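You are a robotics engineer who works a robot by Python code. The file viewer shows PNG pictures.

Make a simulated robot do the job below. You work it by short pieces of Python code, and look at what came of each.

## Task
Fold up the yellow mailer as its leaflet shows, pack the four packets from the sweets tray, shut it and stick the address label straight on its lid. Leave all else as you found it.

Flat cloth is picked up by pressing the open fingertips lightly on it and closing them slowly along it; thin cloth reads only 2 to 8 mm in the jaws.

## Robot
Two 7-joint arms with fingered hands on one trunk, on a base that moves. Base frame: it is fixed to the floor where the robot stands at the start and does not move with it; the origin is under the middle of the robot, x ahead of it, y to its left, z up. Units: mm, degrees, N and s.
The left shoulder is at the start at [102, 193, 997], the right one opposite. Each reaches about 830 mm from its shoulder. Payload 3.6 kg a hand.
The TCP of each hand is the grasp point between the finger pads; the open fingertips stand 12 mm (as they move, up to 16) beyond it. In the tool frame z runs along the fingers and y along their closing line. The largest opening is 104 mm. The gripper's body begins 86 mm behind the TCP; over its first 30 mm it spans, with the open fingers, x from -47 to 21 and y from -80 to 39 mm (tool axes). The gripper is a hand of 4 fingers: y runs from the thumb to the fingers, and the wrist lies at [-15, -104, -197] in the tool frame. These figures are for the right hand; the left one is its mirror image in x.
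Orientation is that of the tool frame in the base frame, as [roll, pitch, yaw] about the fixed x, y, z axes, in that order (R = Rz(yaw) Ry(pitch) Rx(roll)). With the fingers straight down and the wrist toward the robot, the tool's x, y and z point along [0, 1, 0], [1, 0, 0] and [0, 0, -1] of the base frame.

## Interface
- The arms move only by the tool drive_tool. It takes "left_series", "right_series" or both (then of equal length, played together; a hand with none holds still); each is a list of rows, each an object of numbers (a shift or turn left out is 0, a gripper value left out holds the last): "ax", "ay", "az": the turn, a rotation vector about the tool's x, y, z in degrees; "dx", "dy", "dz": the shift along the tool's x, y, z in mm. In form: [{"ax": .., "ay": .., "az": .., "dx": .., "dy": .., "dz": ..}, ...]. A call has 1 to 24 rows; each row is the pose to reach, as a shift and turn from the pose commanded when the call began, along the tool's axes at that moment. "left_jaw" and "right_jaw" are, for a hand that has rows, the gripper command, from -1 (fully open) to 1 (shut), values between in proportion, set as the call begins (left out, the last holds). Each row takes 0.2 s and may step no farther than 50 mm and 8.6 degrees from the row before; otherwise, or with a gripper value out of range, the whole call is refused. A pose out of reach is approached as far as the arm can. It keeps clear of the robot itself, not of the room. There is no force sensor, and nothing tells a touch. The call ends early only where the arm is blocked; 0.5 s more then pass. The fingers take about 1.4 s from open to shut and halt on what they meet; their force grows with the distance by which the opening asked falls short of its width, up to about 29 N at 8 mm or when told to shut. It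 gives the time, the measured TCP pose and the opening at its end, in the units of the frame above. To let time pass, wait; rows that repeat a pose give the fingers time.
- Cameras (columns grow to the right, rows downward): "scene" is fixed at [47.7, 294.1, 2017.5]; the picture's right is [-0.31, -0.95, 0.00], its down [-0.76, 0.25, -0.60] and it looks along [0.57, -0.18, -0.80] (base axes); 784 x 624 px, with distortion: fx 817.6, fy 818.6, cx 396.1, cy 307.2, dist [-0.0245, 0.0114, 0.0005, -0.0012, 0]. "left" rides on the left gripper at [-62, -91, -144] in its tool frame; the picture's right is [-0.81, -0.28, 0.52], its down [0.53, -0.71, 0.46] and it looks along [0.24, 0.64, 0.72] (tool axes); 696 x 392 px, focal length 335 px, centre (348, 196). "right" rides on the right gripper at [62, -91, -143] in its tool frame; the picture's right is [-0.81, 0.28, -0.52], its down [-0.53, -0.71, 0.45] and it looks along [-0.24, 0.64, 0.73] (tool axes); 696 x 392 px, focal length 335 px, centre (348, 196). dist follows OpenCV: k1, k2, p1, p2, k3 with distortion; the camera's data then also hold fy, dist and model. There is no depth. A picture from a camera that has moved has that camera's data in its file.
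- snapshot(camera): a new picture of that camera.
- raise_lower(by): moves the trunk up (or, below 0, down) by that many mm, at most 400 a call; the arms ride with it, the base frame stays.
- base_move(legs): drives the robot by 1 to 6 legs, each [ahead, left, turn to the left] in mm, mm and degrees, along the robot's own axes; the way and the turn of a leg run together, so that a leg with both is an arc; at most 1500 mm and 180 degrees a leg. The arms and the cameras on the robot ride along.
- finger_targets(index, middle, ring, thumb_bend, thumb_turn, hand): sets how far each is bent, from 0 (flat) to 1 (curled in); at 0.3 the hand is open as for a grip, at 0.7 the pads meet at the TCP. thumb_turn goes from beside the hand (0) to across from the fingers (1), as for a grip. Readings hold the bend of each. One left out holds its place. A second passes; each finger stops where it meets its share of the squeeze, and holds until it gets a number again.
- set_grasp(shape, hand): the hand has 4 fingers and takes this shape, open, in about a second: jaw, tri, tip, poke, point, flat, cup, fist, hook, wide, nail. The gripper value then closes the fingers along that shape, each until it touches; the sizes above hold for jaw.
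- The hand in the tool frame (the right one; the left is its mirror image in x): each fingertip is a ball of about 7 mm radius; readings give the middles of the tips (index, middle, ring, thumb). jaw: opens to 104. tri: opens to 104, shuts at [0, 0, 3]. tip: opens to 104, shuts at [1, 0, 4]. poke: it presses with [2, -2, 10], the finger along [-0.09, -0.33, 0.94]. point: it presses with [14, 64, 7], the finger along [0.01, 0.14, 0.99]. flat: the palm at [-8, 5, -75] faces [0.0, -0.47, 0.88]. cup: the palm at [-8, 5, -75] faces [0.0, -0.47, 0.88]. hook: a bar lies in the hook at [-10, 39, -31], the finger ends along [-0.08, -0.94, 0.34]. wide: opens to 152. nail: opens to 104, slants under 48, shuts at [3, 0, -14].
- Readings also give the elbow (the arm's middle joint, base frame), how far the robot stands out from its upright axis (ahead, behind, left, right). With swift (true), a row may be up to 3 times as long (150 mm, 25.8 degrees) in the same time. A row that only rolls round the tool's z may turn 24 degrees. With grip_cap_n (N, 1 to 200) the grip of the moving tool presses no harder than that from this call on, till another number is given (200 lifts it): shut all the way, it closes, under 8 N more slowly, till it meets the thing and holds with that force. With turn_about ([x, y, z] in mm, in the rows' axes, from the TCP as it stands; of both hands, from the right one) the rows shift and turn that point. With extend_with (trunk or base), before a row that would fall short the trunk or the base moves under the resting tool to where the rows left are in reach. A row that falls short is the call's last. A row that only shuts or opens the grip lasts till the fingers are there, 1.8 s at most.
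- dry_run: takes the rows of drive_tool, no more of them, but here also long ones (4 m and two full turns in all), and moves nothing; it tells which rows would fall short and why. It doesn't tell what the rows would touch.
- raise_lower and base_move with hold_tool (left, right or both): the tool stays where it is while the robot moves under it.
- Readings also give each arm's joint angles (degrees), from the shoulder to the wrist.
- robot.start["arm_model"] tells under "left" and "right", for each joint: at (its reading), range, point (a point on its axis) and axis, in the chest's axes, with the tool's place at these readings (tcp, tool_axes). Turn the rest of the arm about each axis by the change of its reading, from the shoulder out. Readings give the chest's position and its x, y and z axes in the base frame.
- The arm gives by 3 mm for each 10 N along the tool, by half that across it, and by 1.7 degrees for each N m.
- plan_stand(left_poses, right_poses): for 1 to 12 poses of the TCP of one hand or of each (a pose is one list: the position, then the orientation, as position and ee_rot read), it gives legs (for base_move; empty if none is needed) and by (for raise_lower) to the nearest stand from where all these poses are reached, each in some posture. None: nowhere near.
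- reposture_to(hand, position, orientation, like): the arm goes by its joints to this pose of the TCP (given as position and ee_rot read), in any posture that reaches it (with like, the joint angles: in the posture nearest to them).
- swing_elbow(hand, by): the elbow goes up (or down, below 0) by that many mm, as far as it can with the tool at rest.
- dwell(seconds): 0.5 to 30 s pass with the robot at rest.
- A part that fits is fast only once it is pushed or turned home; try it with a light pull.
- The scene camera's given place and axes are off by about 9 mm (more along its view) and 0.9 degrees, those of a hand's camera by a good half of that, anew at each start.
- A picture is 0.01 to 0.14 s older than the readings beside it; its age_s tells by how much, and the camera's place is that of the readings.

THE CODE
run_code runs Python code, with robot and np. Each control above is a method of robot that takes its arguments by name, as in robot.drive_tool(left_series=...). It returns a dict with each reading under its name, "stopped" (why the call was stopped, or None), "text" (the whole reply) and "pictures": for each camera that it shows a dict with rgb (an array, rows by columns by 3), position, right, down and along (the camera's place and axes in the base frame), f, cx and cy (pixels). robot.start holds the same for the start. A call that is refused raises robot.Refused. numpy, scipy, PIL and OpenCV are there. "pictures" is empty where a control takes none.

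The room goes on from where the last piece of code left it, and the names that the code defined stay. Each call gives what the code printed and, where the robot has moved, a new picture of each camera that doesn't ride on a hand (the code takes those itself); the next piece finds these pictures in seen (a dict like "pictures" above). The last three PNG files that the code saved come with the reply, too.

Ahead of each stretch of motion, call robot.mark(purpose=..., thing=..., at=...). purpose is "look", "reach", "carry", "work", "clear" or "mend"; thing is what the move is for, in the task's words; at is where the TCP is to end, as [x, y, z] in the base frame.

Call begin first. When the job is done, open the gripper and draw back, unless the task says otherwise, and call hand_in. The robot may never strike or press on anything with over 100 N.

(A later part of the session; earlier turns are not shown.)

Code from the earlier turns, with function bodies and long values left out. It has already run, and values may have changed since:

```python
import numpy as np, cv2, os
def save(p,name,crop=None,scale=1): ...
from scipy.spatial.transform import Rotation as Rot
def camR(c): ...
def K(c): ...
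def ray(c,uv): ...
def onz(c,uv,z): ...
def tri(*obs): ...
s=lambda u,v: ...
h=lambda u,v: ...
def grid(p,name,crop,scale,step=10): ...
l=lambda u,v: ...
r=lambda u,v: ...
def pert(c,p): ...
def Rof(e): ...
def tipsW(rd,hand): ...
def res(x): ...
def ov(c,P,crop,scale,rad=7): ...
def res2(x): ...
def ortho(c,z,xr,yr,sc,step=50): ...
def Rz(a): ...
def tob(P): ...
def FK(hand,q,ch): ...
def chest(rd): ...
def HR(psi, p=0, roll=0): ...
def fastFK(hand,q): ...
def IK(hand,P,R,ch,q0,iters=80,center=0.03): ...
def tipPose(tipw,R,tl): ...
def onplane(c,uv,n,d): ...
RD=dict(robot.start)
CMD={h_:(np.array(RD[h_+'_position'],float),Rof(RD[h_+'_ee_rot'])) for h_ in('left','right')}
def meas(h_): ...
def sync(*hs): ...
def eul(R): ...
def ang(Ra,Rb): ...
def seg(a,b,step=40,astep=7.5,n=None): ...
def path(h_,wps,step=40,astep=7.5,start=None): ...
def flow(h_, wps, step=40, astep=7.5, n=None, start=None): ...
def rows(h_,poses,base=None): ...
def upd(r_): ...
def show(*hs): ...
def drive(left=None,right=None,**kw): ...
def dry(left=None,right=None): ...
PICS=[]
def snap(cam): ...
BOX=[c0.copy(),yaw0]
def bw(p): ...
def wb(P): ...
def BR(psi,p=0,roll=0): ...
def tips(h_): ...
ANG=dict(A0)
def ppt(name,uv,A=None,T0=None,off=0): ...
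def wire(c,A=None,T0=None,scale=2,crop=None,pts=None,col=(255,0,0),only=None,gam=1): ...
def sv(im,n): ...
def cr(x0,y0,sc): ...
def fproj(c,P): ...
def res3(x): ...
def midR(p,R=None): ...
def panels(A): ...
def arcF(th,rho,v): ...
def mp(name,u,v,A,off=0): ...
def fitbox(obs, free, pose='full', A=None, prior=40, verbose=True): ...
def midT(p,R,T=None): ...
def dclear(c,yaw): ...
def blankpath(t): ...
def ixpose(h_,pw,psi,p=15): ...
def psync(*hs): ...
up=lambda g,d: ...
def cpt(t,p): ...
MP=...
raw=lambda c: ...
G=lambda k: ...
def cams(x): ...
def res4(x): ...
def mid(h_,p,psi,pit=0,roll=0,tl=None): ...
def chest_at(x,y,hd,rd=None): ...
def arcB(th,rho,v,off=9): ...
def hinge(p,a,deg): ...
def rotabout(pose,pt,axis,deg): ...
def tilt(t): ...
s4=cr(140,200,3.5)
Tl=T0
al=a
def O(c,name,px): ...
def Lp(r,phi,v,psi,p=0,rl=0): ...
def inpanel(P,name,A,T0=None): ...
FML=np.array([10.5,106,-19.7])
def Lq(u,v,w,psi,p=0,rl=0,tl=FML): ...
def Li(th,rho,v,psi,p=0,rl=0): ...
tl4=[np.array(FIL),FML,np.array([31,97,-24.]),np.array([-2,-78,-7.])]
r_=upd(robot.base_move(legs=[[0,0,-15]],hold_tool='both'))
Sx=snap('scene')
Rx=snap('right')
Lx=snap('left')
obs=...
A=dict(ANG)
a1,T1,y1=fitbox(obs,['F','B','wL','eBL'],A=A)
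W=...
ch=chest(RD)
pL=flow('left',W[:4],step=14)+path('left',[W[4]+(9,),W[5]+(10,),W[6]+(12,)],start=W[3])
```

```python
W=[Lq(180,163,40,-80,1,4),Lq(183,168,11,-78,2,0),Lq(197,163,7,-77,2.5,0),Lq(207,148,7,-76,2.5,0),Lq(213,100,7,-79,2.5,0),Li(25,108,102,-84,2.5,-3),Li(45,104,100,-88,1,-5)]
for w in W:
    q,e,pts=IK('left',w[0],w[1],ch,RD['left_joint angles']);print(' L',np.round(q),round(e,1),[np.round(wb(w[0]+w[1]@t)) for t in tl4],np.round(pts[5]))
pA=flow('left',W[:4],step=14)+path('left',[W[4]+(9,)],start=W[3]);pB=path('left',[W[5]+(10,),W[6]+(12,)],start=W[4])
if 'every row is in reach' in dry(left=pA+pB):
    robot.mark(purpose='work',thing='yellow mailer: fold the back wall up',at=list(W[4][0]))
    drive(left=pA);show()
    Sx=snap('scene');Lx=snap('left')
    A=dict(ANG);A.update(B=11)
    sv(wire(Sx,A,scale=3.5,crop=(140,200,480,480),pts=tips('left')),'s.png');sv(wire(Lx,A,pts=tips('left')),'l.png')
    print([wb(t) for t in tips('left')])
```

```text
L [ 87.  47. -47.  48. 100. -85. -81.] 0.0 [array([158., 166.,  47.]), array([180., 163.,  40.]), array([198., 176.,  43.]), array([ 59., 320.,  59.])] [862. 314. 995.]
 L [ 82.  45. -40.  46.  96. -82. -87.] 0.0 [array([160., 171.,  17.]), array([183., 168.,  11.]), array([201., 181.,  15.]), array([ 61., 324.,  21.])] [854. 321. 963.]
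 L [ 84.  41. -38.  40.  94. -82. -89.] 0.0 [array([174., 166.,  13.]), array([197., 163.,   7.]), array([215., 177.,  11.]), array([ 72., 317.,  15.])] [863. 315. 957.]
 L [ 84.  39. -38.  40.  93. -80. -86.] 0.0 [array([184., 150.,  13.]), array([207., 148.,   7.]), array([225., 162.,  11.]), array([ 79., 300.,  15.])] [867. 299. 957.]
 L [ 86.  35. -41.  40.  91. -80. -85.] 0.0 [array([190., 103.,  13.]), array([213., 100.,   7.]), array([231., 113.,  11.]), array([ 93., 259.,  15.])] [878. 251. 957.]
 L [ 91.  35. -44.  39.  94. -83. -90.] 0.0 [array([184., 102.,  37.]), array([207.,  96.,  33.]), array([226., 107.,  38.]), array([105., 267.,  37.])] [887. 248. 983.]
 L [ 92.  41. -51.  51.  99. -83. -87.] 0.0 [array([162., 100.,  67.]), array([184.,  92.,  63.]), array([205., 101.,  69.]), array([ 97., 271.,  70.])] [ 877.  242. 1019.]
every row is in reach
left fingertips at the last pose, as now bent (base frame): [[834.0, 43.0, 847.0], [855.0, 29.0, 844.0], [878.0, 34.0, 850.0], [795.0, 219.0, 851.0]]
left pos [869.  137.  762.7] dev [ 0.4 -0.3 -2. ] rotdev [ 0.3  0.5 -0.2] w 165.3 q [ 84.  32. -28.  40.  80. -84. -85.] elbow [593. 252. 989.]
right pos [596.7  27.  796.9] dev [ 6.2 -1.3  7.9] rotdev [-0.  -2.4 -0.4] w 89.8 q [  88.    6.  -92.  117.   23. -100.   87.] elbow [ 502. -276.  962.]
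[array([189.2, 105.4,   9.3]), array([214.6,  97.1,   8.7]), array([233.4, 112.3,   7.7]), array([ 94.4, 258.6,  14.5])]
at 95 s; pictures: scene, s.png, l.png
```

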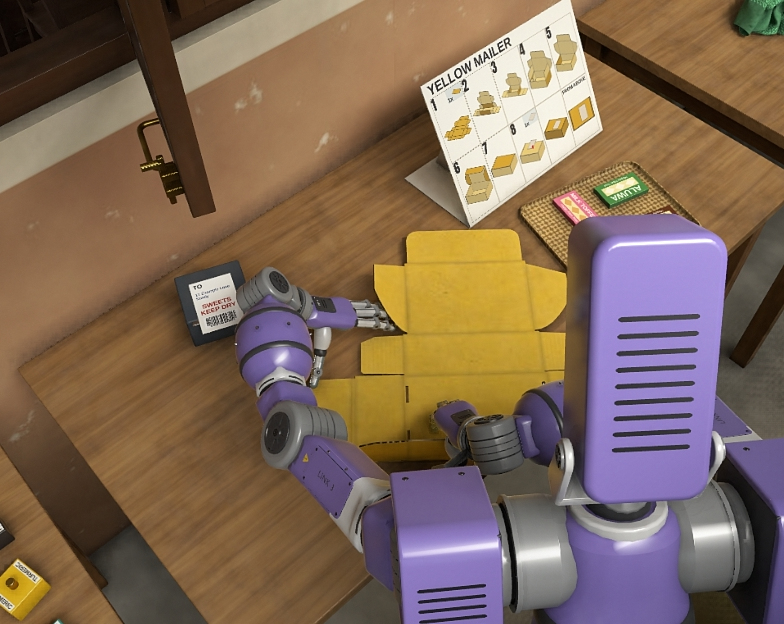

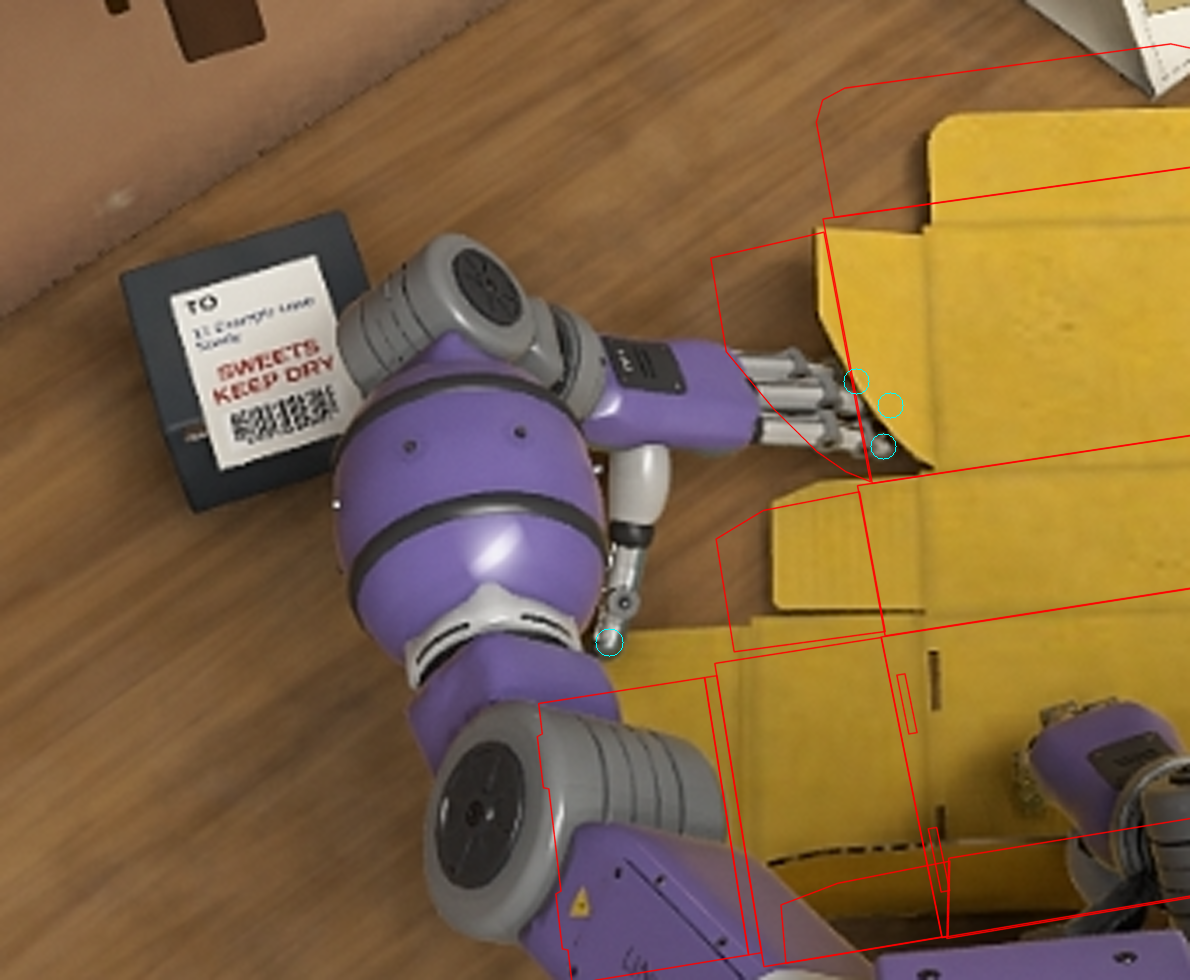

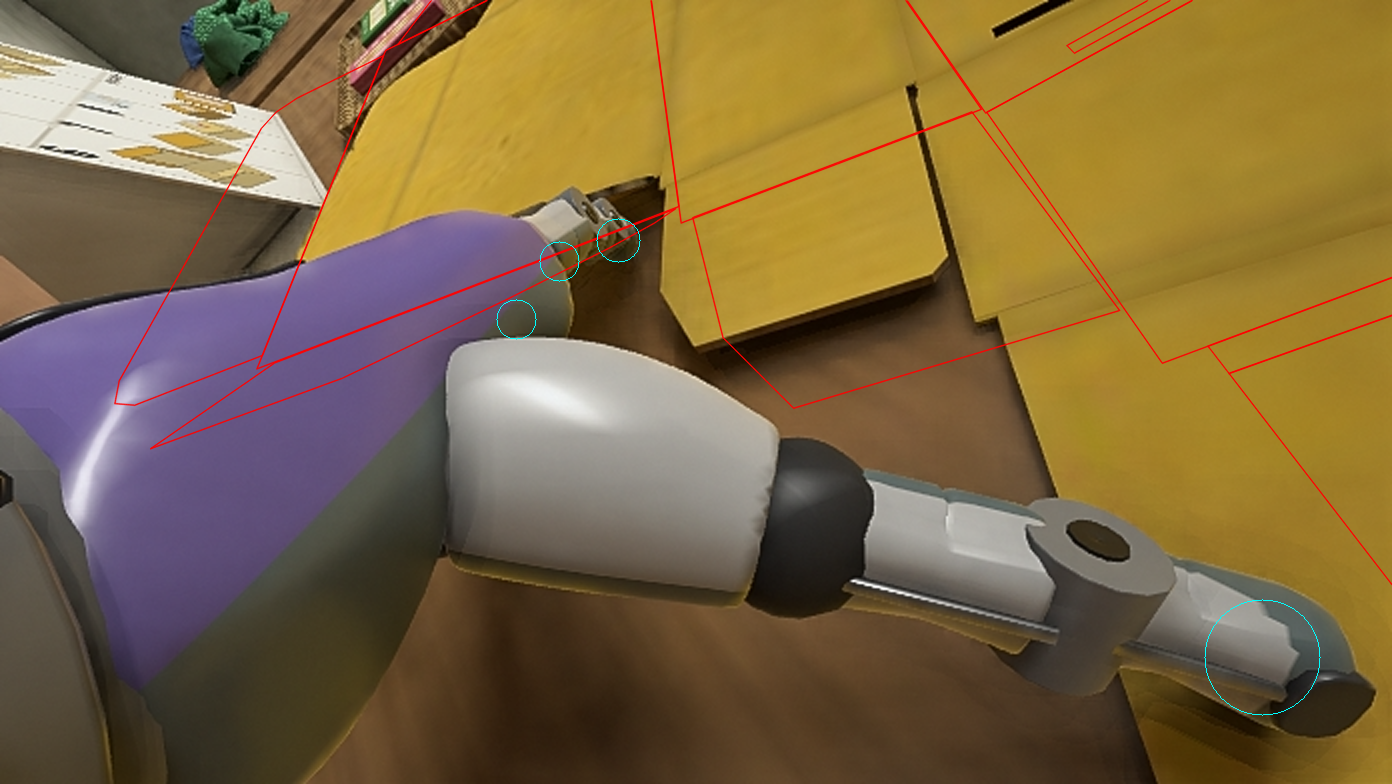

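```python
Rx=snap('right')
obs=[O(Sx,'slotLB',s4(934,680)),O(Sx,'cLB',s4(924,612)),O(Sx,'lidL',s4(933,467)),O(Sx,'lidLtop',s4(925,226)),O(Sx,'wingL1',s4(815,227)),O(Sx,'wingL2',s4(820,317)),O(Sx,'earLB',s4(774,500)),O(Sx,'sideLB',s4(751,618)),
O(Lx,'sideLB',h(977,322)),O(Lx,'cLB',h(911,87)),O(Lx,'lidL',h(660,177)),O(Lx,'earLB',h(700,346)),(Sx,)+MP['lidRtop']+((526,261),)]
A=dict(ANG);A.update(B=5,wL=33)
a1,T1,y1=fitbox(obs,['B','wL','eBL'],A=A,pose='flat')
sv(wire(Sx,a1,T1,scale=3.5,crop=(300,180,640,480),pts=tips('left')),'s.png');sv(wire(Lx,a1,T1,pts=tips('left')),'l.png');sv(wire(Rx,a1,T1),'r.png')
for n in('base','B','wL'): print(n,[np.round(inpanel(t,n,a1,T1)) for t in tips('left')[:3]])
print(RD['left_fingertips'])
```

```text
pos [651.2 -44.7 782.1] roll,pitch [ 0. -0.] yaw -16.73 {'B': (3.6, 0.4), 'wL': (35.8, 1.7), 'eBL': (4.3, 0.7)}
res [1.  0.8 1.1 1.4 0.8 1.  0.6 1.3 0.9 1.  0.4 1.4 0.7]
base [array([177., 143.,   9.]), array([203., 139.,   8.]), array([219., 157.,   8.])]
B [array([177., 143.,   3.]), array([203., 139.,   1.]), array([219., 157.,  -1.])]
wL [array([177., 139., -13.]), array([203., 134., -13.]), array([219., 147., -25.])]
[[-12.1, 95.9, -24.8], [11.3, 108.8, -23.9], [32.6, 97.3, -23.6], [-76.7, -72.0, -35.9]]
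at 95 s; pictures: s.png, l.png, r.png
```

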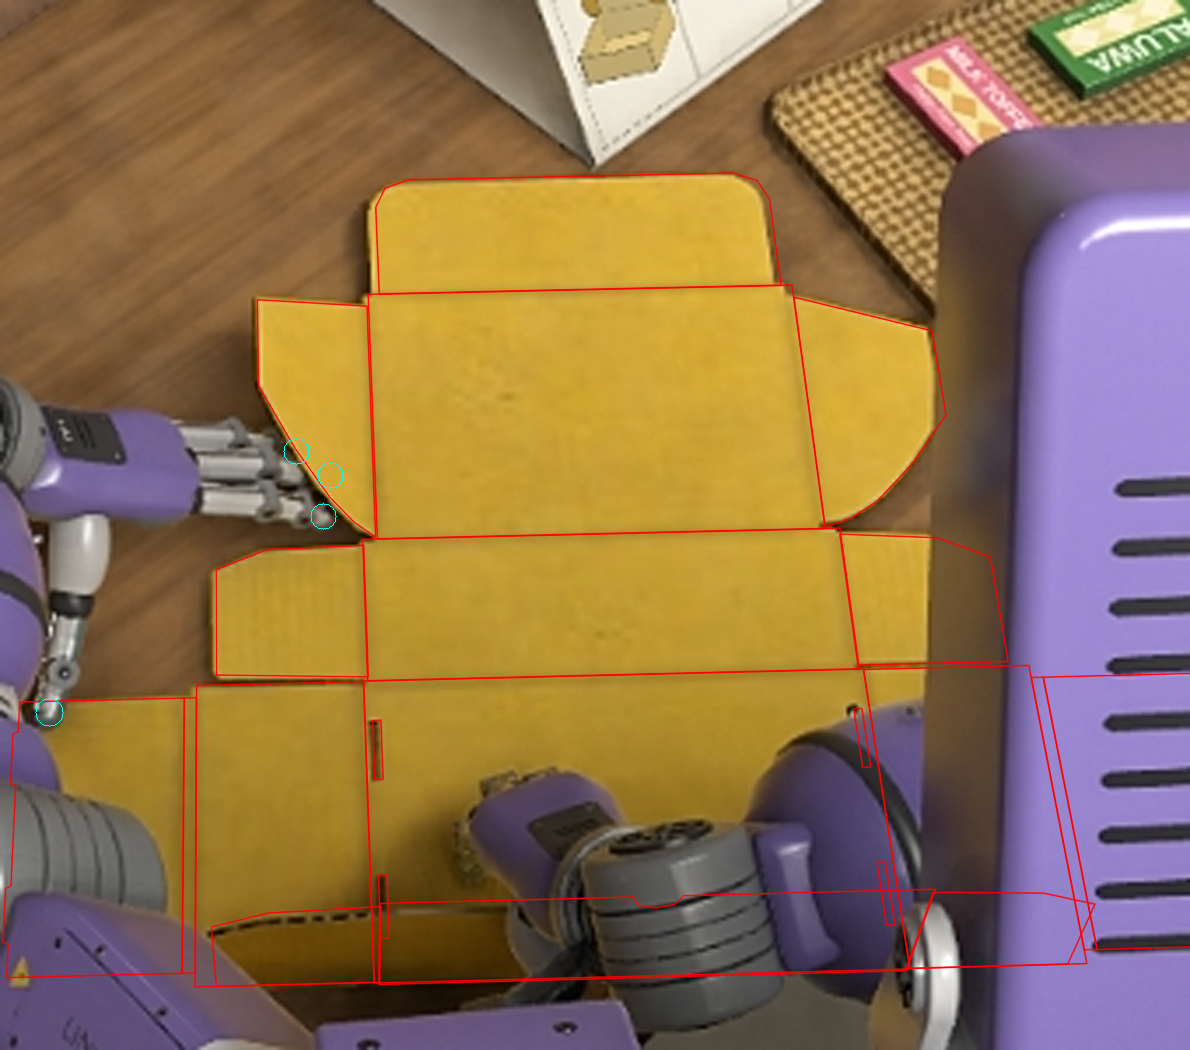

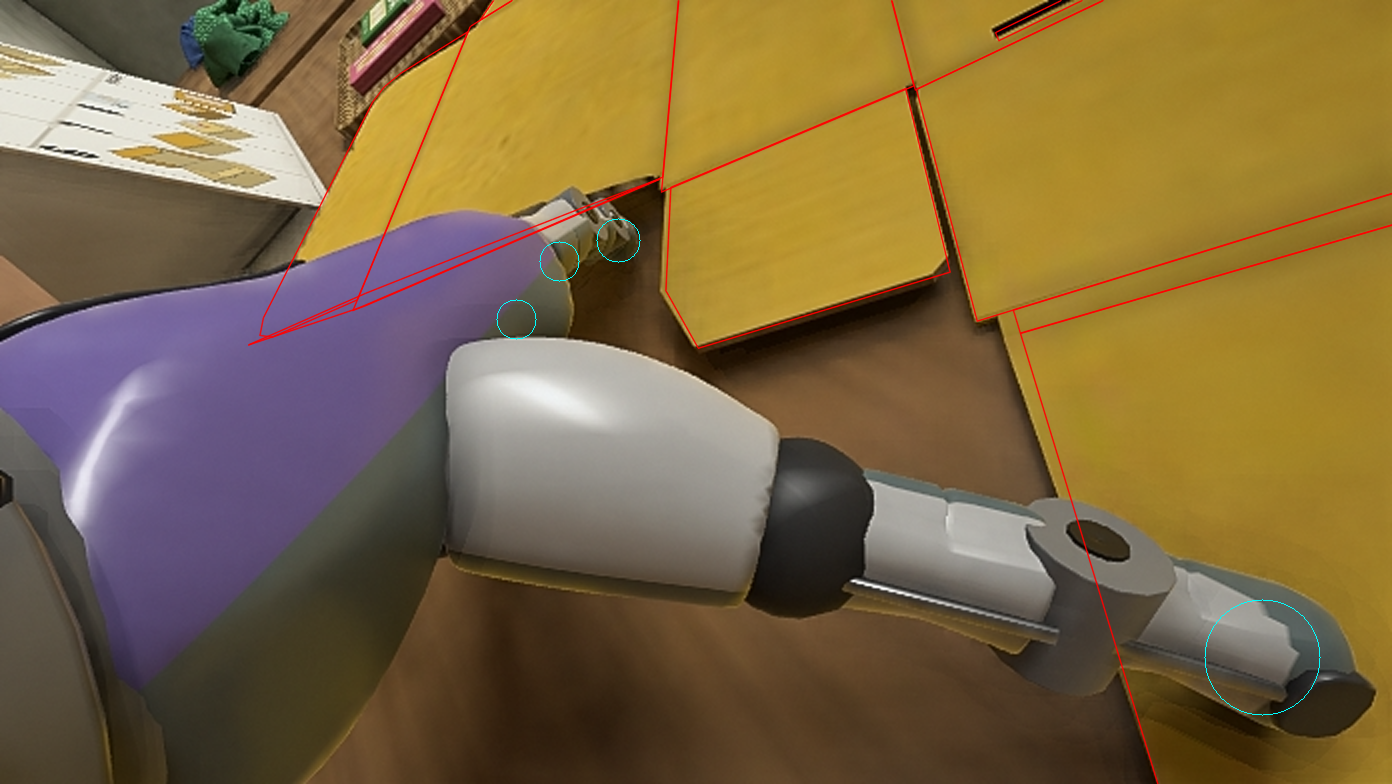

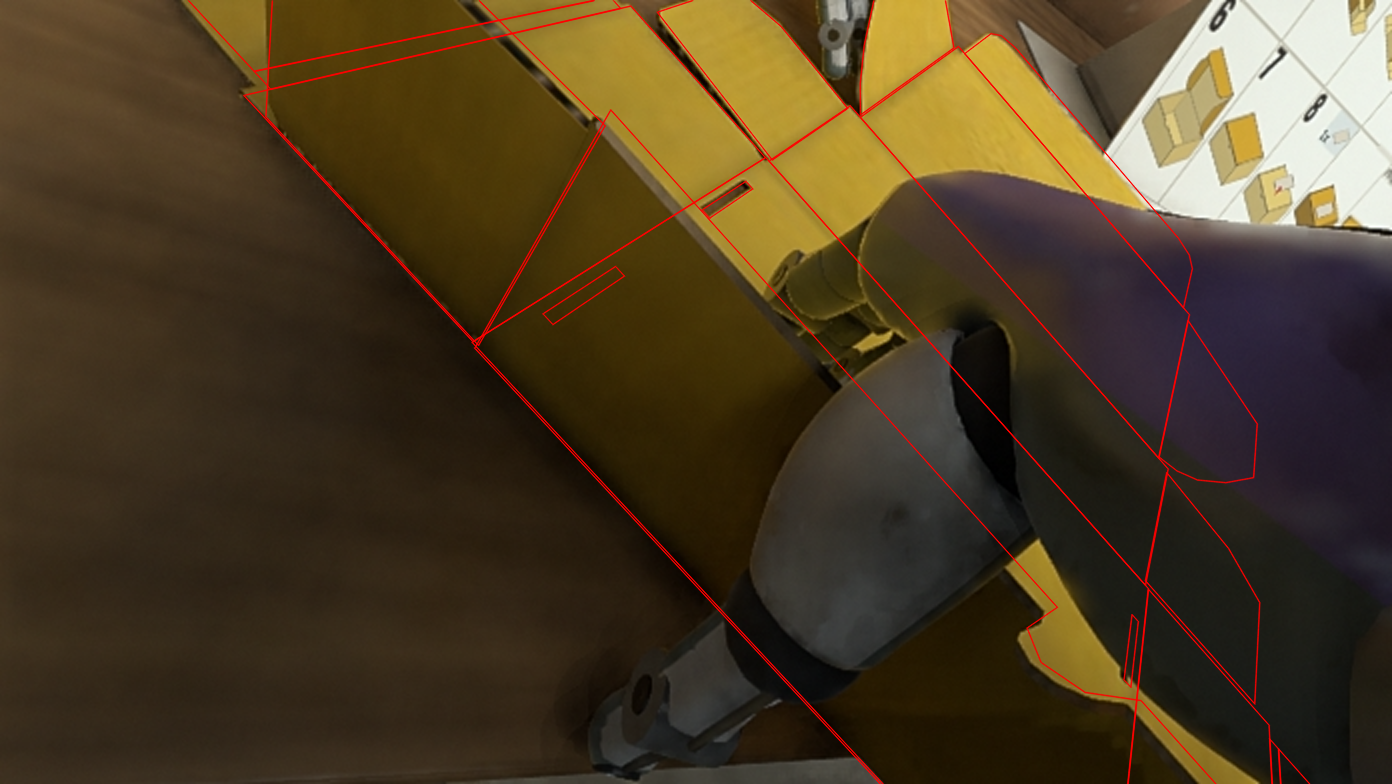

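```python
BOX[0]=np.r_[T1[0][:2],782.];BOX[1]=y1
psync('left')
def Lr(r,phi,v,psi,p,rl):
    t=np.radians(phi);return Lq(82.3+r*np.cos(t),v,r*np.sin(t),psi,p,rl)
print(wb(CMD['left'][0]+CMD['left'][1]@FML))
W=[Lr(121,8,141.5,-71,2.5,-3),Lr(122,20,141.5,-73,2.5,-11),Lr(123,33,141.5,-77,2.5,-21),Lr(124,47,141.5,-82,2.5,-32),Lr(124,62,141.5,-86,2.5,-42),Lr(124,78,141.5,-88,2.5,-52)]
for w in W:
    q,e,pts=IK('left',w[0],w[1],ch,RD['left_joint angles']);print(' L',np.round(q),round(e,1),[np.round(wb(w[0]+w[1]@t)) for t in tl4],np.round(pts[5]))
pA=flow('left',W[:4],step=12,astep=5)
if 'every row is in reach' in dry(left=pA):
    robot.mark(purpose='work',thing='yellow mailer: fold the back wall up',at=list(W[3][0]))
    drive(left=pA);show()
    Sx=snap('scene');Lx=snap('left');Rx=snap('right')
    A=dict(ANG);A.update(B=45,wL=40)
    sv(wire(Sx,A,scale=3.5,crop=(300,180,640,480),pts=tips('left')),'s.png');sv(wire(Lx,A,pts=tips('left')),'l.png');sv(wire(Rx,A,pts=tips('left')),'r.png')
    print([wb(t) for t in tips('left')])
```

```text
[201.5 141.3   5. ]
 L [ 87.  36. -41.  42.  91. -79. -87.] 0.0 [array([179., 142.,  21.]), array([202., 142.,  17.]), array([219., 156.,  22.]), array([ 64., 285.,  21.])] [878. 251. 967.]
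 L [ 87.  39. -42.  49.  93. -78. -90.] 0.0 [array([174., 144.,  44.]), array([197., 141.,  42.]), array([214., 155.,  49.]), array([ 74., 297.,  36.])] [873. 252. 992.]
 L [ 87.  42. -41.  55.  95. -78. -99.] 0.0 [array([163., 148.,  66.]), array([185., 141.,  67.]), array([203., 152.,  78.]), array([ 88., 314.,  51.])] [ 867.  257. 1015.]
 L [  86.   45.  -39.   60.   97.  -79. -110.] 0.0 [array([146., 151.,  86.]), array([167., 141.,  91.]), array([184., 148., 104.]), array([103., 328.,  67.])] [ 859.  265. 1035.]
 L [  82.   48.  -34.   67.   99.  -79. -119.] 0.0 [array([122., 154., 102.]), array([141., 141., 109.]), array([156., 146., 126.]), array([109., 336.,  81.])] [ 841.  276. 1049.]
 L [  73.   51.  -25.   77.  101.  -79. -126.] 0.0 [array([ 93., 156., 111.]), array([108., 142., 121.]), array([121., 144., 140.]), array([102., 338.,  92.])] [ 812.  289. 1055.]
every row is in reach
left fingertips at the last pose, as now bent (base frame): [[835.0, 61.0, 868.0], [848.0, 40.0, 880.0], [871.0, 43.0, 888.0], [845.0, 241.0, 850.0]]
left pos [893.3 140.9 854.8] dev [-0.6  0.3  2.2] rotdev [ 0.1  0.2 -0.2] w 165.9 q [  81.   39.  -23.   60.   85.  -86. -110.] elbow [578. 294. 990.]
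right pos [596.5  27.2 796.7] dev [ 6.  -1.1  7.7] rotdev [-0.  -2.4 -0.2] w 89.4 q [  88.    6.  -92.  117.   23. -100.   87.] elbow [ 502. -276.  962.]
[array([145.6, 153.7,  86.7]), array([167.1, 141.7,  93. ]), array([184.3, 148. , 106.9]), array([102.9, 328.9,  69.6])]
at 98 s; pictures: scene, s.png, l.png, r.png
```

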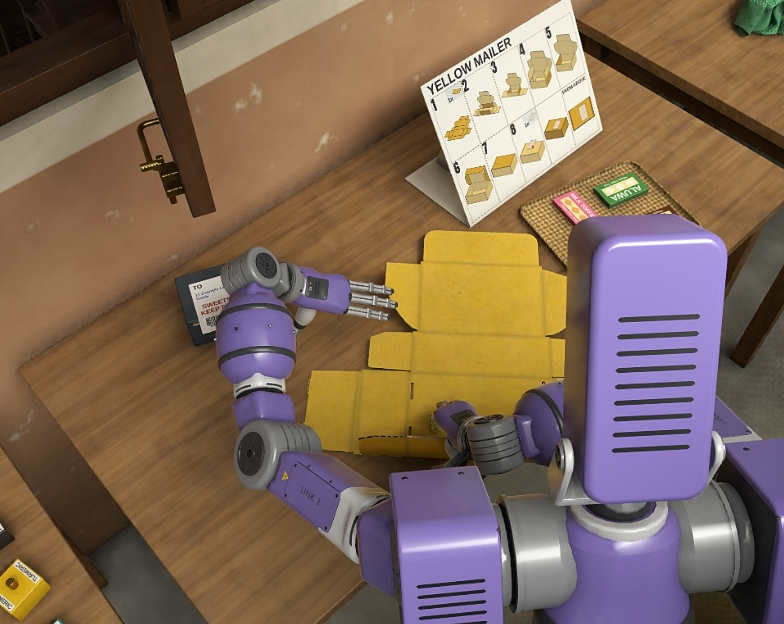

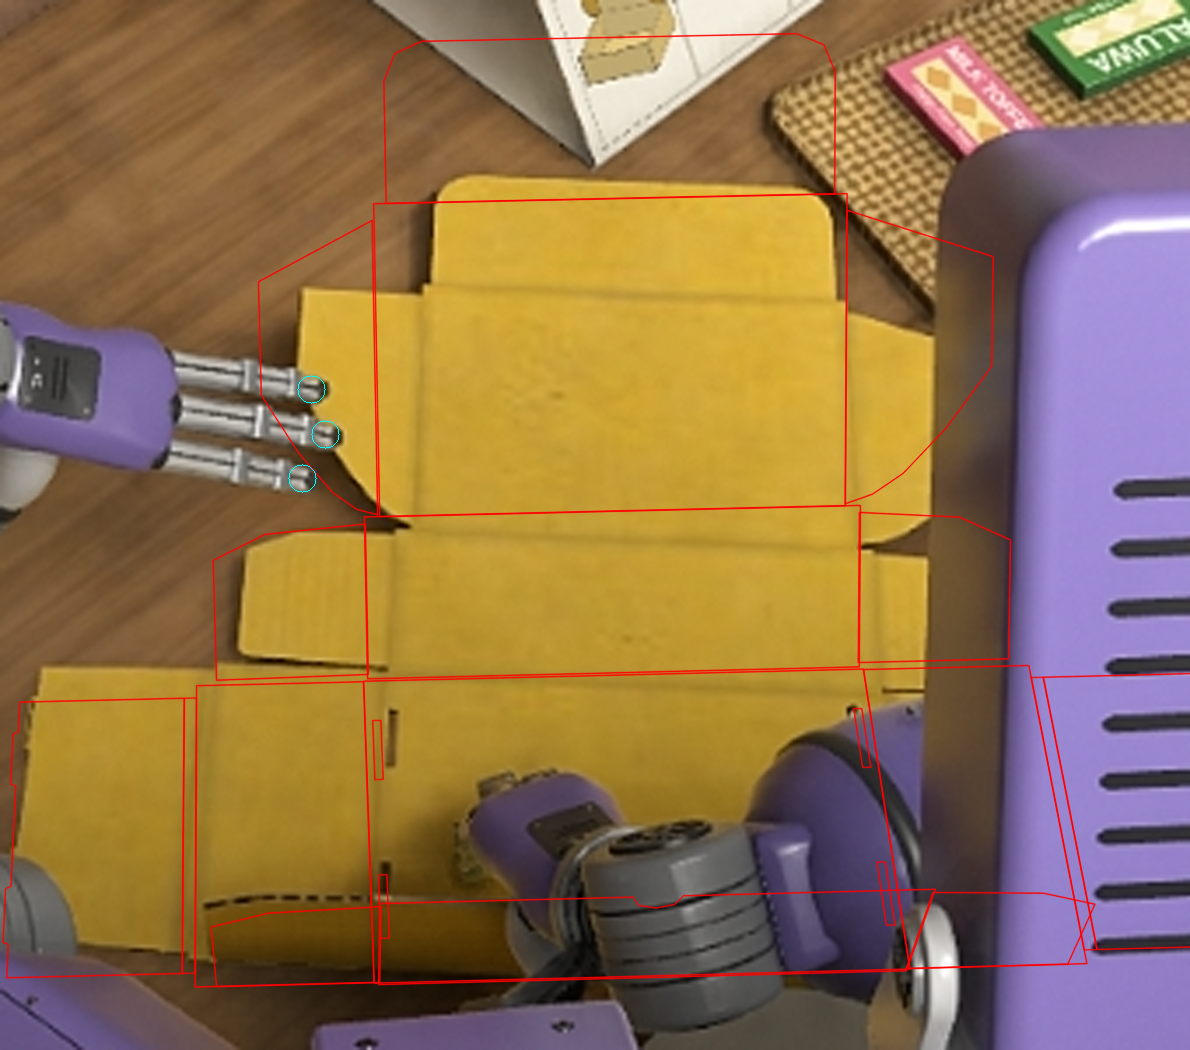

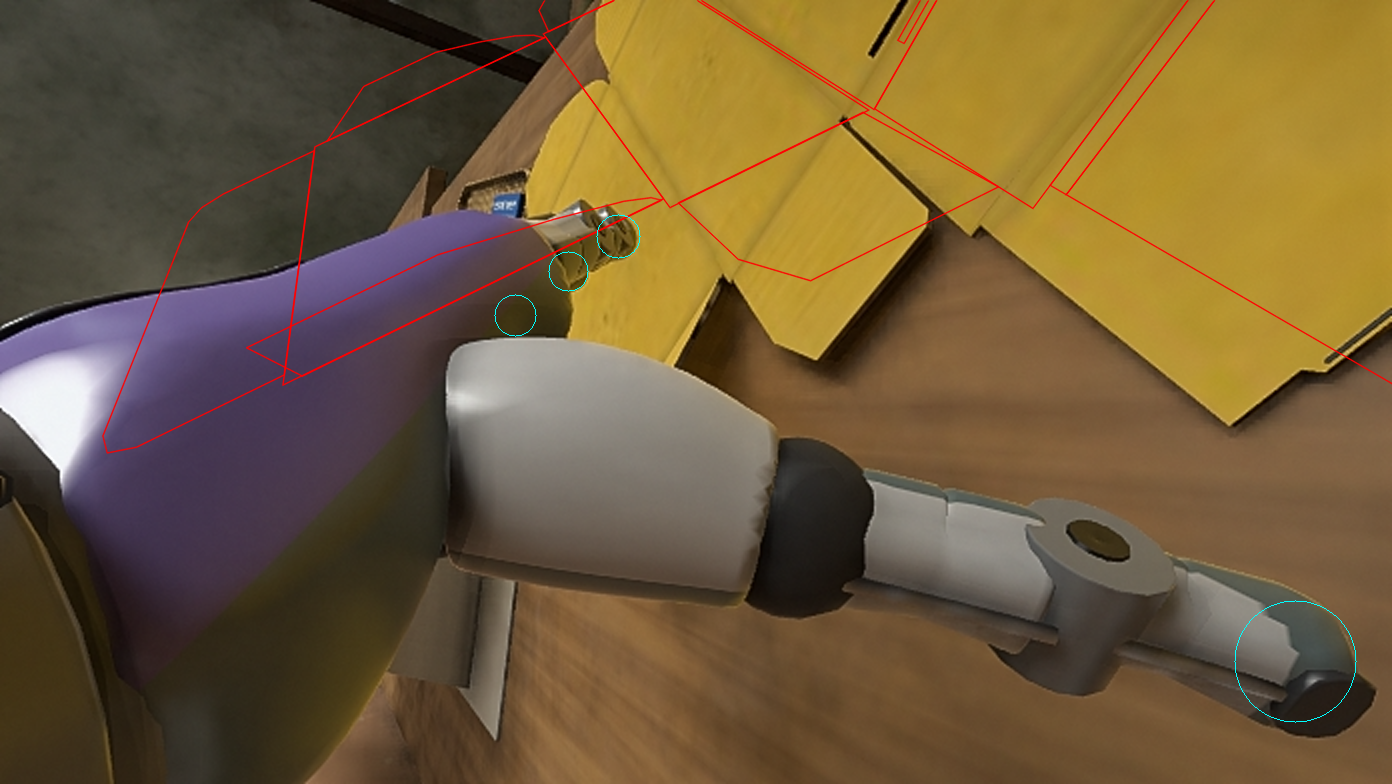

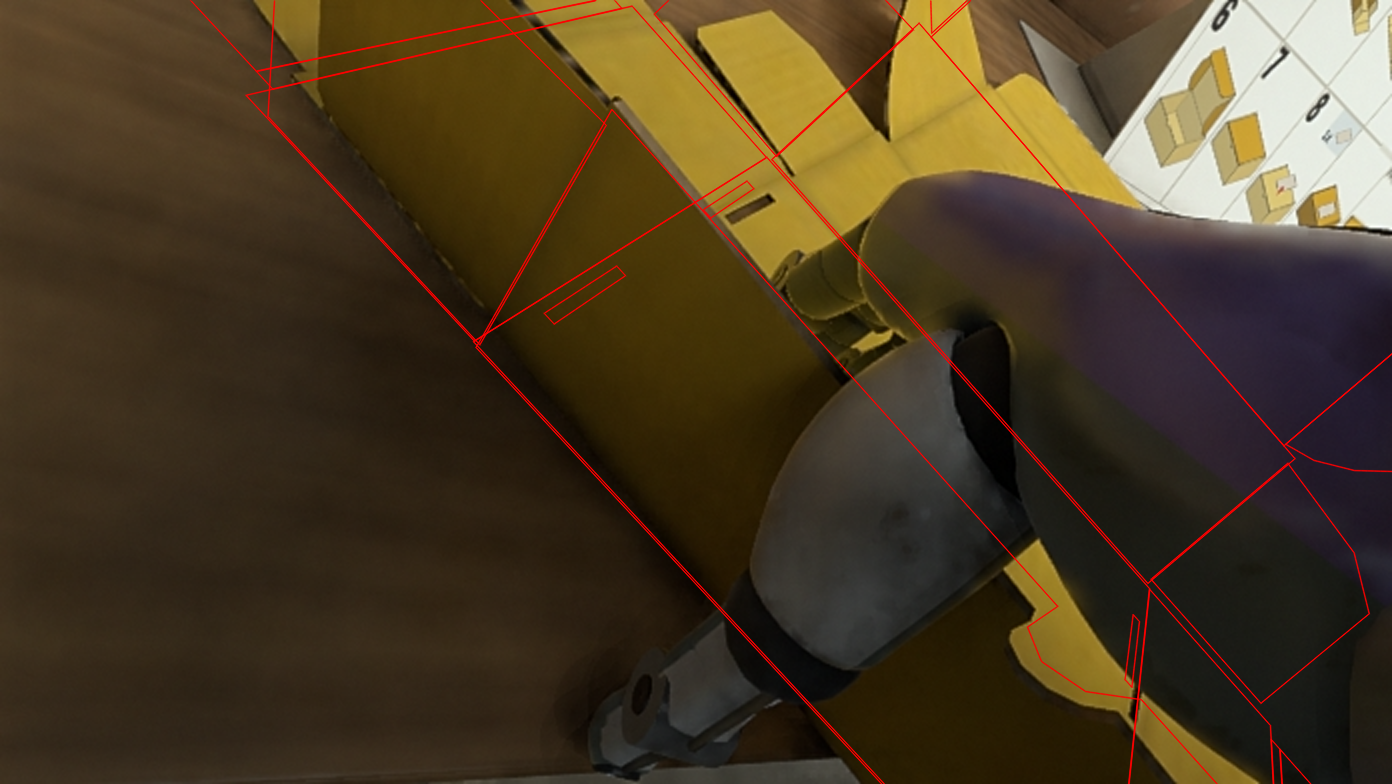

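```python
s5=cr(300,180,3.5)
obs=[O(Sx,'slotLB',s5(392,737)),O(Sx,'cLB',s5(388,670)),O(Sx,'lidL',s5(411,526)),O(Sx,'lidLtop',s5(423,285)),O(Sx,'wingL1',s5(301,289)),O(Sx,'earLB',s5(246,548)),O(Sx,'flapLB',s5(41,667)),O(Sx,'lidRtop',s5(846,300)),O(Sx,'lidR',s5(860,546)),O(Sx,'cRB',s5(884,690)),
O(Lx,'sideLB',h(976,236)),O(Lx,'cLB',h(844,119)),O(Lx,'lidL',h(722,277)),O(Lx,'earLB',h(818,360)),O(Lx,'flapLB',h(1229,425)),O(Lx,'lidR',h(609,82)),
O(Rx,'slotLB',h(751,209)),O(Rx,'cLB',h(793,175)),O(Rx,'lidL',h(888,140)),O(Rx,'frontL',h(617,99)),O(Rx,'lidLtop',h(994,86))]
A=dict(ANG);A.update(B=0,wL=30)
a1,T1,y1=fitbox(obs,['F','B','wL','eBL'],A=A,pose='flat')
BOX[0]=np.r_[T1[0][:2],782.];BOX[1]=y1;ANG.update(wL=a1['wL'])
tr=[onz(Sx,p,798) for p in[s5(768,105),s5(850,215),s5(932,315)]];print(np.round(tr))
print('wingR',bw(mp('wR',283.5,-186,ANG)),bw(mp('wR',230,-186,ANG)),[np.round(wb(t)) for t in tr])
print([np.round(wb(t),1) for t in tips('right')],RD['right_fingertips'],RD['right_bend'])
sv(wire(Lx,a1,scale=6,crop=(190,20,350,150),col=(255,0,0)),'l.png');save(Lx,'l2.png',crop=(190,20,350,150),scale=6)
sv(ortho(Sx,782,(420,1150),(-520,400),1.3),'o.png')
```

```text
pos [648.2 -48.7 781.7] roll,pitch [0. 0.] yaw -21.37 {'F': (86.9, 0.5), 'B': (3.4, 0.3), 'wL': (29.0, 2.3), 'eBL': (5.1, 0.8)}
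res [0.8 1.1 0.4 0.8 0.4 1.2 1.4 0.7 0.5 0.5 1.1 0.2 1.4 0.2 4.  0.7 1.3 1.2 1.3 0.1 1.7]
[[1049. -287.  798.]
 [ 958. -298.  798.]
 [ 879. -311.  798.]]
wingR [ 846.7 -328.4  782. ] [ 796.3 -308.7  782. ] [array([460., -76.,  16.]), array([ 380., -119.,   16.]), array([ 310., -160.,   16.])]
[array([-30.3,  77.7,   9.1]), array([-23.9,  62.6,  10. ]), array([-16.1,  47.9,  13.2]), array([-124.9,   30. ,   12.9])] [[5.5, 52.2, 4.1], [-10.9, 52.0, 3.3], [-27.5, 53.1, 0.1], [-0.4, -53.7, 3.3]] [0.36, 0.35, 0.35, 0.36, 0.98]
at 98 s; pictures: l.png, l2.png, o.png
```

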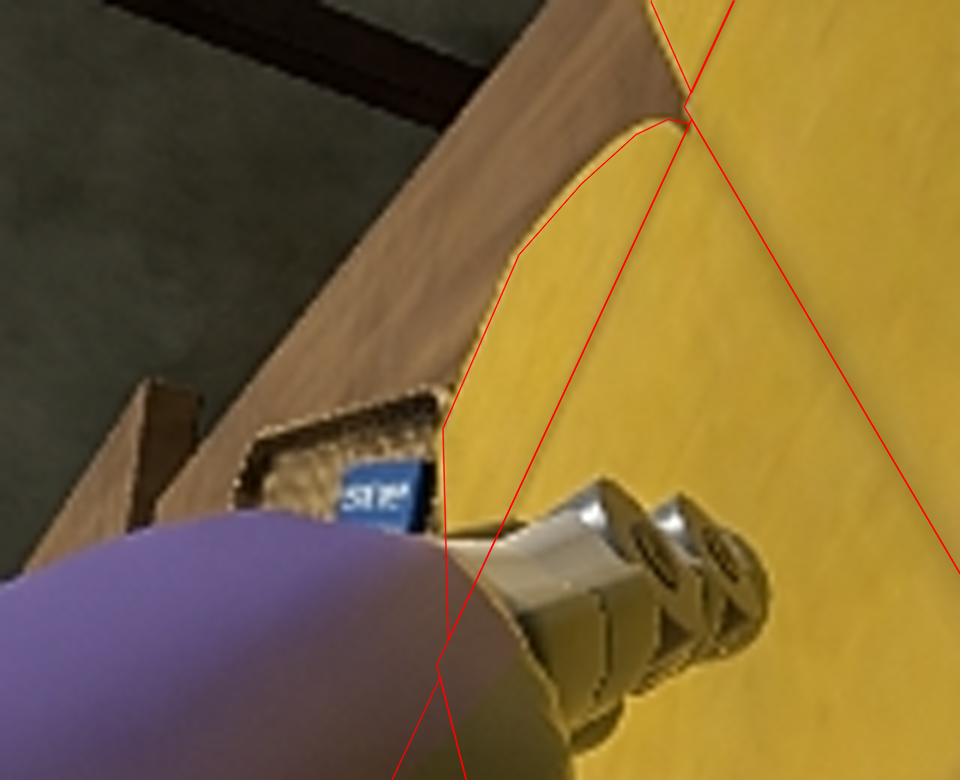

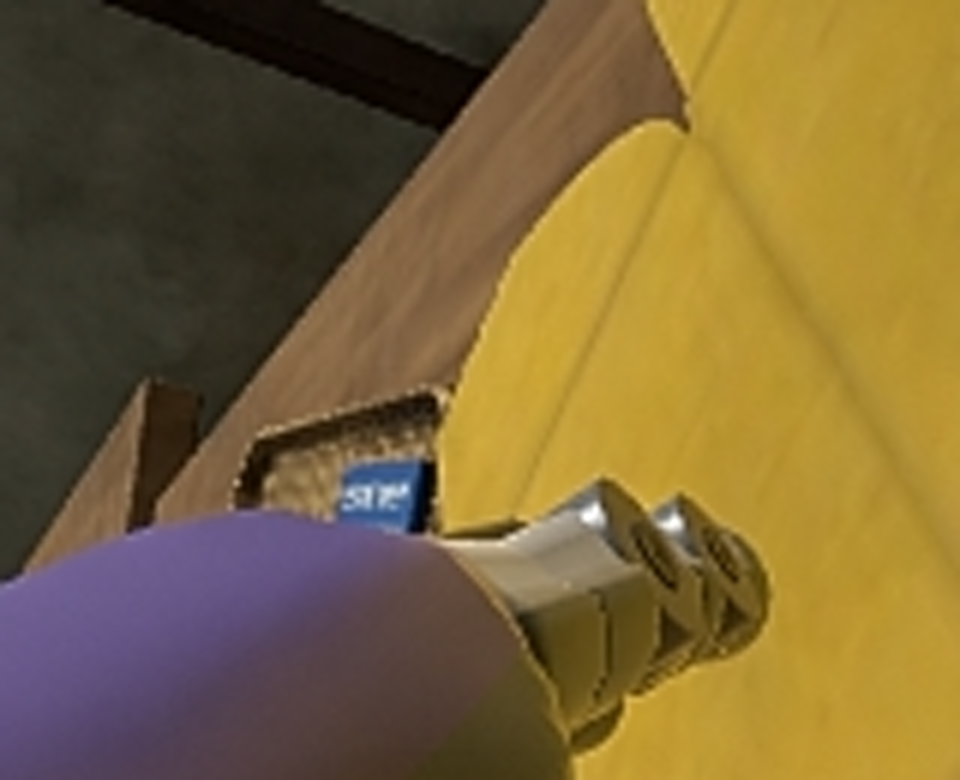

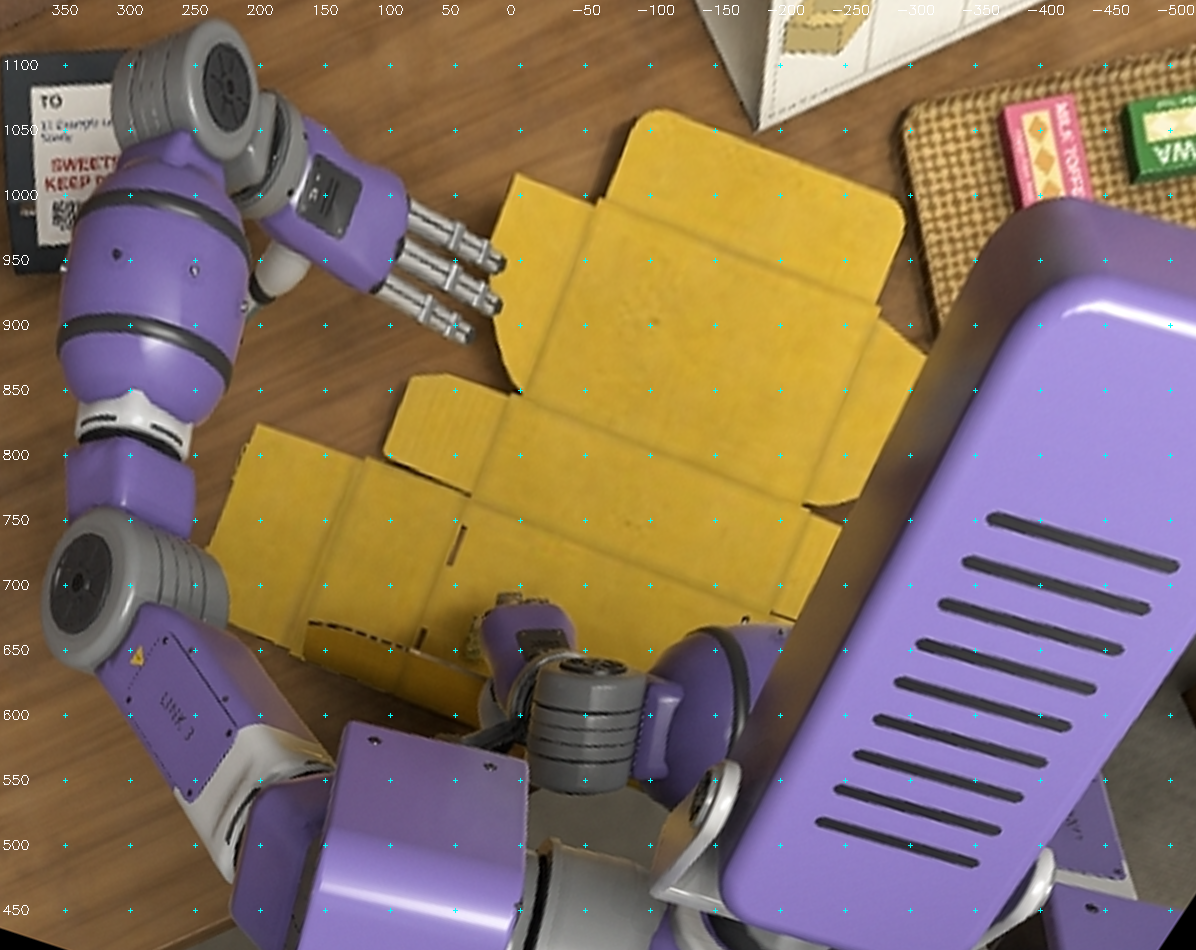

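```python
def unHR(R):
    y=R[:,1];psi=np.degrees(np.arctan2(y[1],y[0]));p=np.degrees(np.arcsin(y[2]));x=HR(psi,p).T@R;return round(psi,1),round(p,1),round(np.degrees(np.arctan2(x[0,2],x[0,0])),1)
last=None
for i,c in enumerate(PICS):
    rd=c.get('rd')
    if not rd or rd['time']<45: continue
    if rd['time']!=last:
        last=rd['time'];f=lambda h_:(np.round(rd[h_+'_position']),unHR(Rot.from_euler('xyz',rd[h_+'_ee_rot'],degrees=True).as_matrix()),round(rd[h_+'_gripper_width']))
        print(i,c['cam'],rd['time'],'R',f('right'),'L',f('left'))
```

```text
24 scene 47.7 R (array([424., -88., 713.]), (np.float64(13.8), np.float64(15.7), np.float64(-0.1)), 0) L (array([671., -25., 813.]), (np.float64(-76.6), np.float64(-0.1), np.float64(0.3)), 78)
27 scene 52.1 R (array([461., -73., 787.]), (np.float64(14.0), np.float64(10.4), np.float64(0.1)), 0) L (array([672., -26., 795.]), (np.float64(-76.3), np.float64(0.8), np.float64(0.3)), 75)
30 scene 54.6 R (array([520., -60., 826.]), (np.float64(13.8), np.float64(0.3), np.float64(-0.0)), 0) L (array([672., -27., 795.]), (np.float64(-76.2), np.float64(0.7), np.float64(0.4)), 77)
33 scene 56.3 R (array([470., -72., 833.]), (np.float64(13.8), np.float64(0.2), np.float64(-0.1)), 0) L (array([672., -26., 795.]), (np.float64(-76.3), np.float64(0.3), np.float64(0.3)), 74)
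36 scene 57.7 R (array([434., -79., 814.]), (np.float64(13.9), np.float64(0.3), np.float64(-0.1)), 0) L (array([672., -26., 794.]), (np.float64(-76.3), np.float64(0.2), np.float64(0.4)), 76)
39 scene 61.6 R (array([538., -55., 828.]), (np.float64(13.9), np.float64(-7.8), np.float64(-0.1)), 0) L (array([704., -18., 795.]), (np.float64(-76.3), np.float64(0.6), np.float64(0.4)), 81)
42 scene 63.1 R (array([477., -70., 842.]), (np.float64(13.7), np.float64(-3.8), np.float64(-0.0)), 0) L (array([704., -20., 796.]), (np.float64(-76.4), np.float64(0.5), np.float64(0.4)), 80)
45 scene 72.2 R (array([587.,  30., 842.]), (np.float64(13.7), np.float64(0.1), np.float64(0.0)), 69) L (array([763., 366., 794.]), (np.float64(-72.2), np.float64(3.0), np.float64(0.0)), 163)
48 scene 76.8 R (array([592.,  12., 902.]), (np.float64(13.5), np.float64(1.8), np.float64(11.1)), 0) L (array([763., 366., 794.]), (np.float64(-72.3), np.float64(2.9), np.float64(0.0)), 163)
51 scene 79.8 R (array([604.,  16., 917.]), (np.float64(13.0), np.float64(1.2), np.float64(14.2)), 0) L (array([824., 211., 774.]), (np.float64(-79.5), np.float64(-3.3), np.float64(-0.3)), 166)
54 scene 82.5 R (array([595.,  30., 841.]), (np.float64(3.0), np.float64(0.0), np.float64(0.0)), 0) L (array([836., 201., 779.]), (np.float64(-86.9), np.float64(0.1), np.float64(-0.2)), 161)
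60 scene 85.4 R (array([594.,  28., 796.]), (np.float64(2.0), np.float64(-2.5), np.float64(0.3)), 92) L (array([836., 202., 778.]), (np.float64(-86.8), np.float64(-0.3), np.float64(-0.1)), 164)
63 scene 87.8 R (array([595.,  30., 796.]), (np.float64(1.8), np.float64(-1.9), np.float64(-0.1)), 90) L (array([826., 188., 824.]), (np.float64(-82.0), np.float64(-2.2), np.float64(-8.8)), 160)
66 scene 92.1 R (array([594.,  28., 796.]), (np.float64(1.9), np.float64(-1.8), np.float64(-0.0)), 89) L (array([824., 185., 824.]), (np.float64(-82.9), np.float64(-1.5), np.float64(-9.0)), 165)
69 scene 95.4 R (array([597.,  27., 797.]), (np.float64(2.0), np.float64(-1.6), np.float64(-0.1)), 90) L (array([869., 137., 763.]), (np.float64(-87.3), np.float64(2.2), np.float64(-0.5)), 165)
72 scene 97.8 R (array([596.,  27., 797.]), (np.float64(2.2), np.float64(-1.6), np.float64(-0.1)), 89) L (array([893., 141., 855.]), (np.float64(-113.4), np.float64(-1.2), np.float64(28.3)), 166)
at 98 s; pictures: none, as the robot has not moved
```

```python
def tile(ids,name,sc=1.0):
    ims=[PICS[i]['rgb'] if PICS[i]['cam']!='scene' else cv2.resize(PICS[i]['rgb'][170:500,120:706],(696,392)) for i in ids]
    sv(np.vstack([np.hstack(ims[i:i+2]) for i in range(0,len(ims),2)]),name)
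print([(i,PICS[i]['cam']) for i in range(45,57)])
tile([48,51,49,52,50,53],'t.png');print(al,Tl)
```

```text
[(45, 'scene'), (46, 'right'), (47, 'left'), (48, 'scene'), (49, 'right'), (50, 'left'), (51, 'scene'), (52, 'right'), (53, 'left'), (54, 'scene'), (55, 'right'), (56, 'left')]
{'F': np.float64(97.67822747976038), 'B': np.float64(3.934152293987818), 'lid': np.float64(0.8056395944813235), 'tuck': 0, 'wL': np.float64(1.3367705138603785), 'wR': np.float64(2.12764294858808), 'eFL': 0, 'eFR': np.float64(-1.1925266315625558), 'eBL': np.float64(8.797257109845702), 'eBR': 0, 'sL': np.float64(0.9035439083901812), 'sR': 0, 'p1L': 0, 'p2L': 0, 'p1R': 0, 'p2R': 0} (array([663.5, -20.5, 840.8]), array([[ 1. ,  0. ,  0.2],
       [ 0. ,  1. , -0.1],
       [-0.2,  0.1,  1. ]]))
at 98 s; pictures: t.png
```

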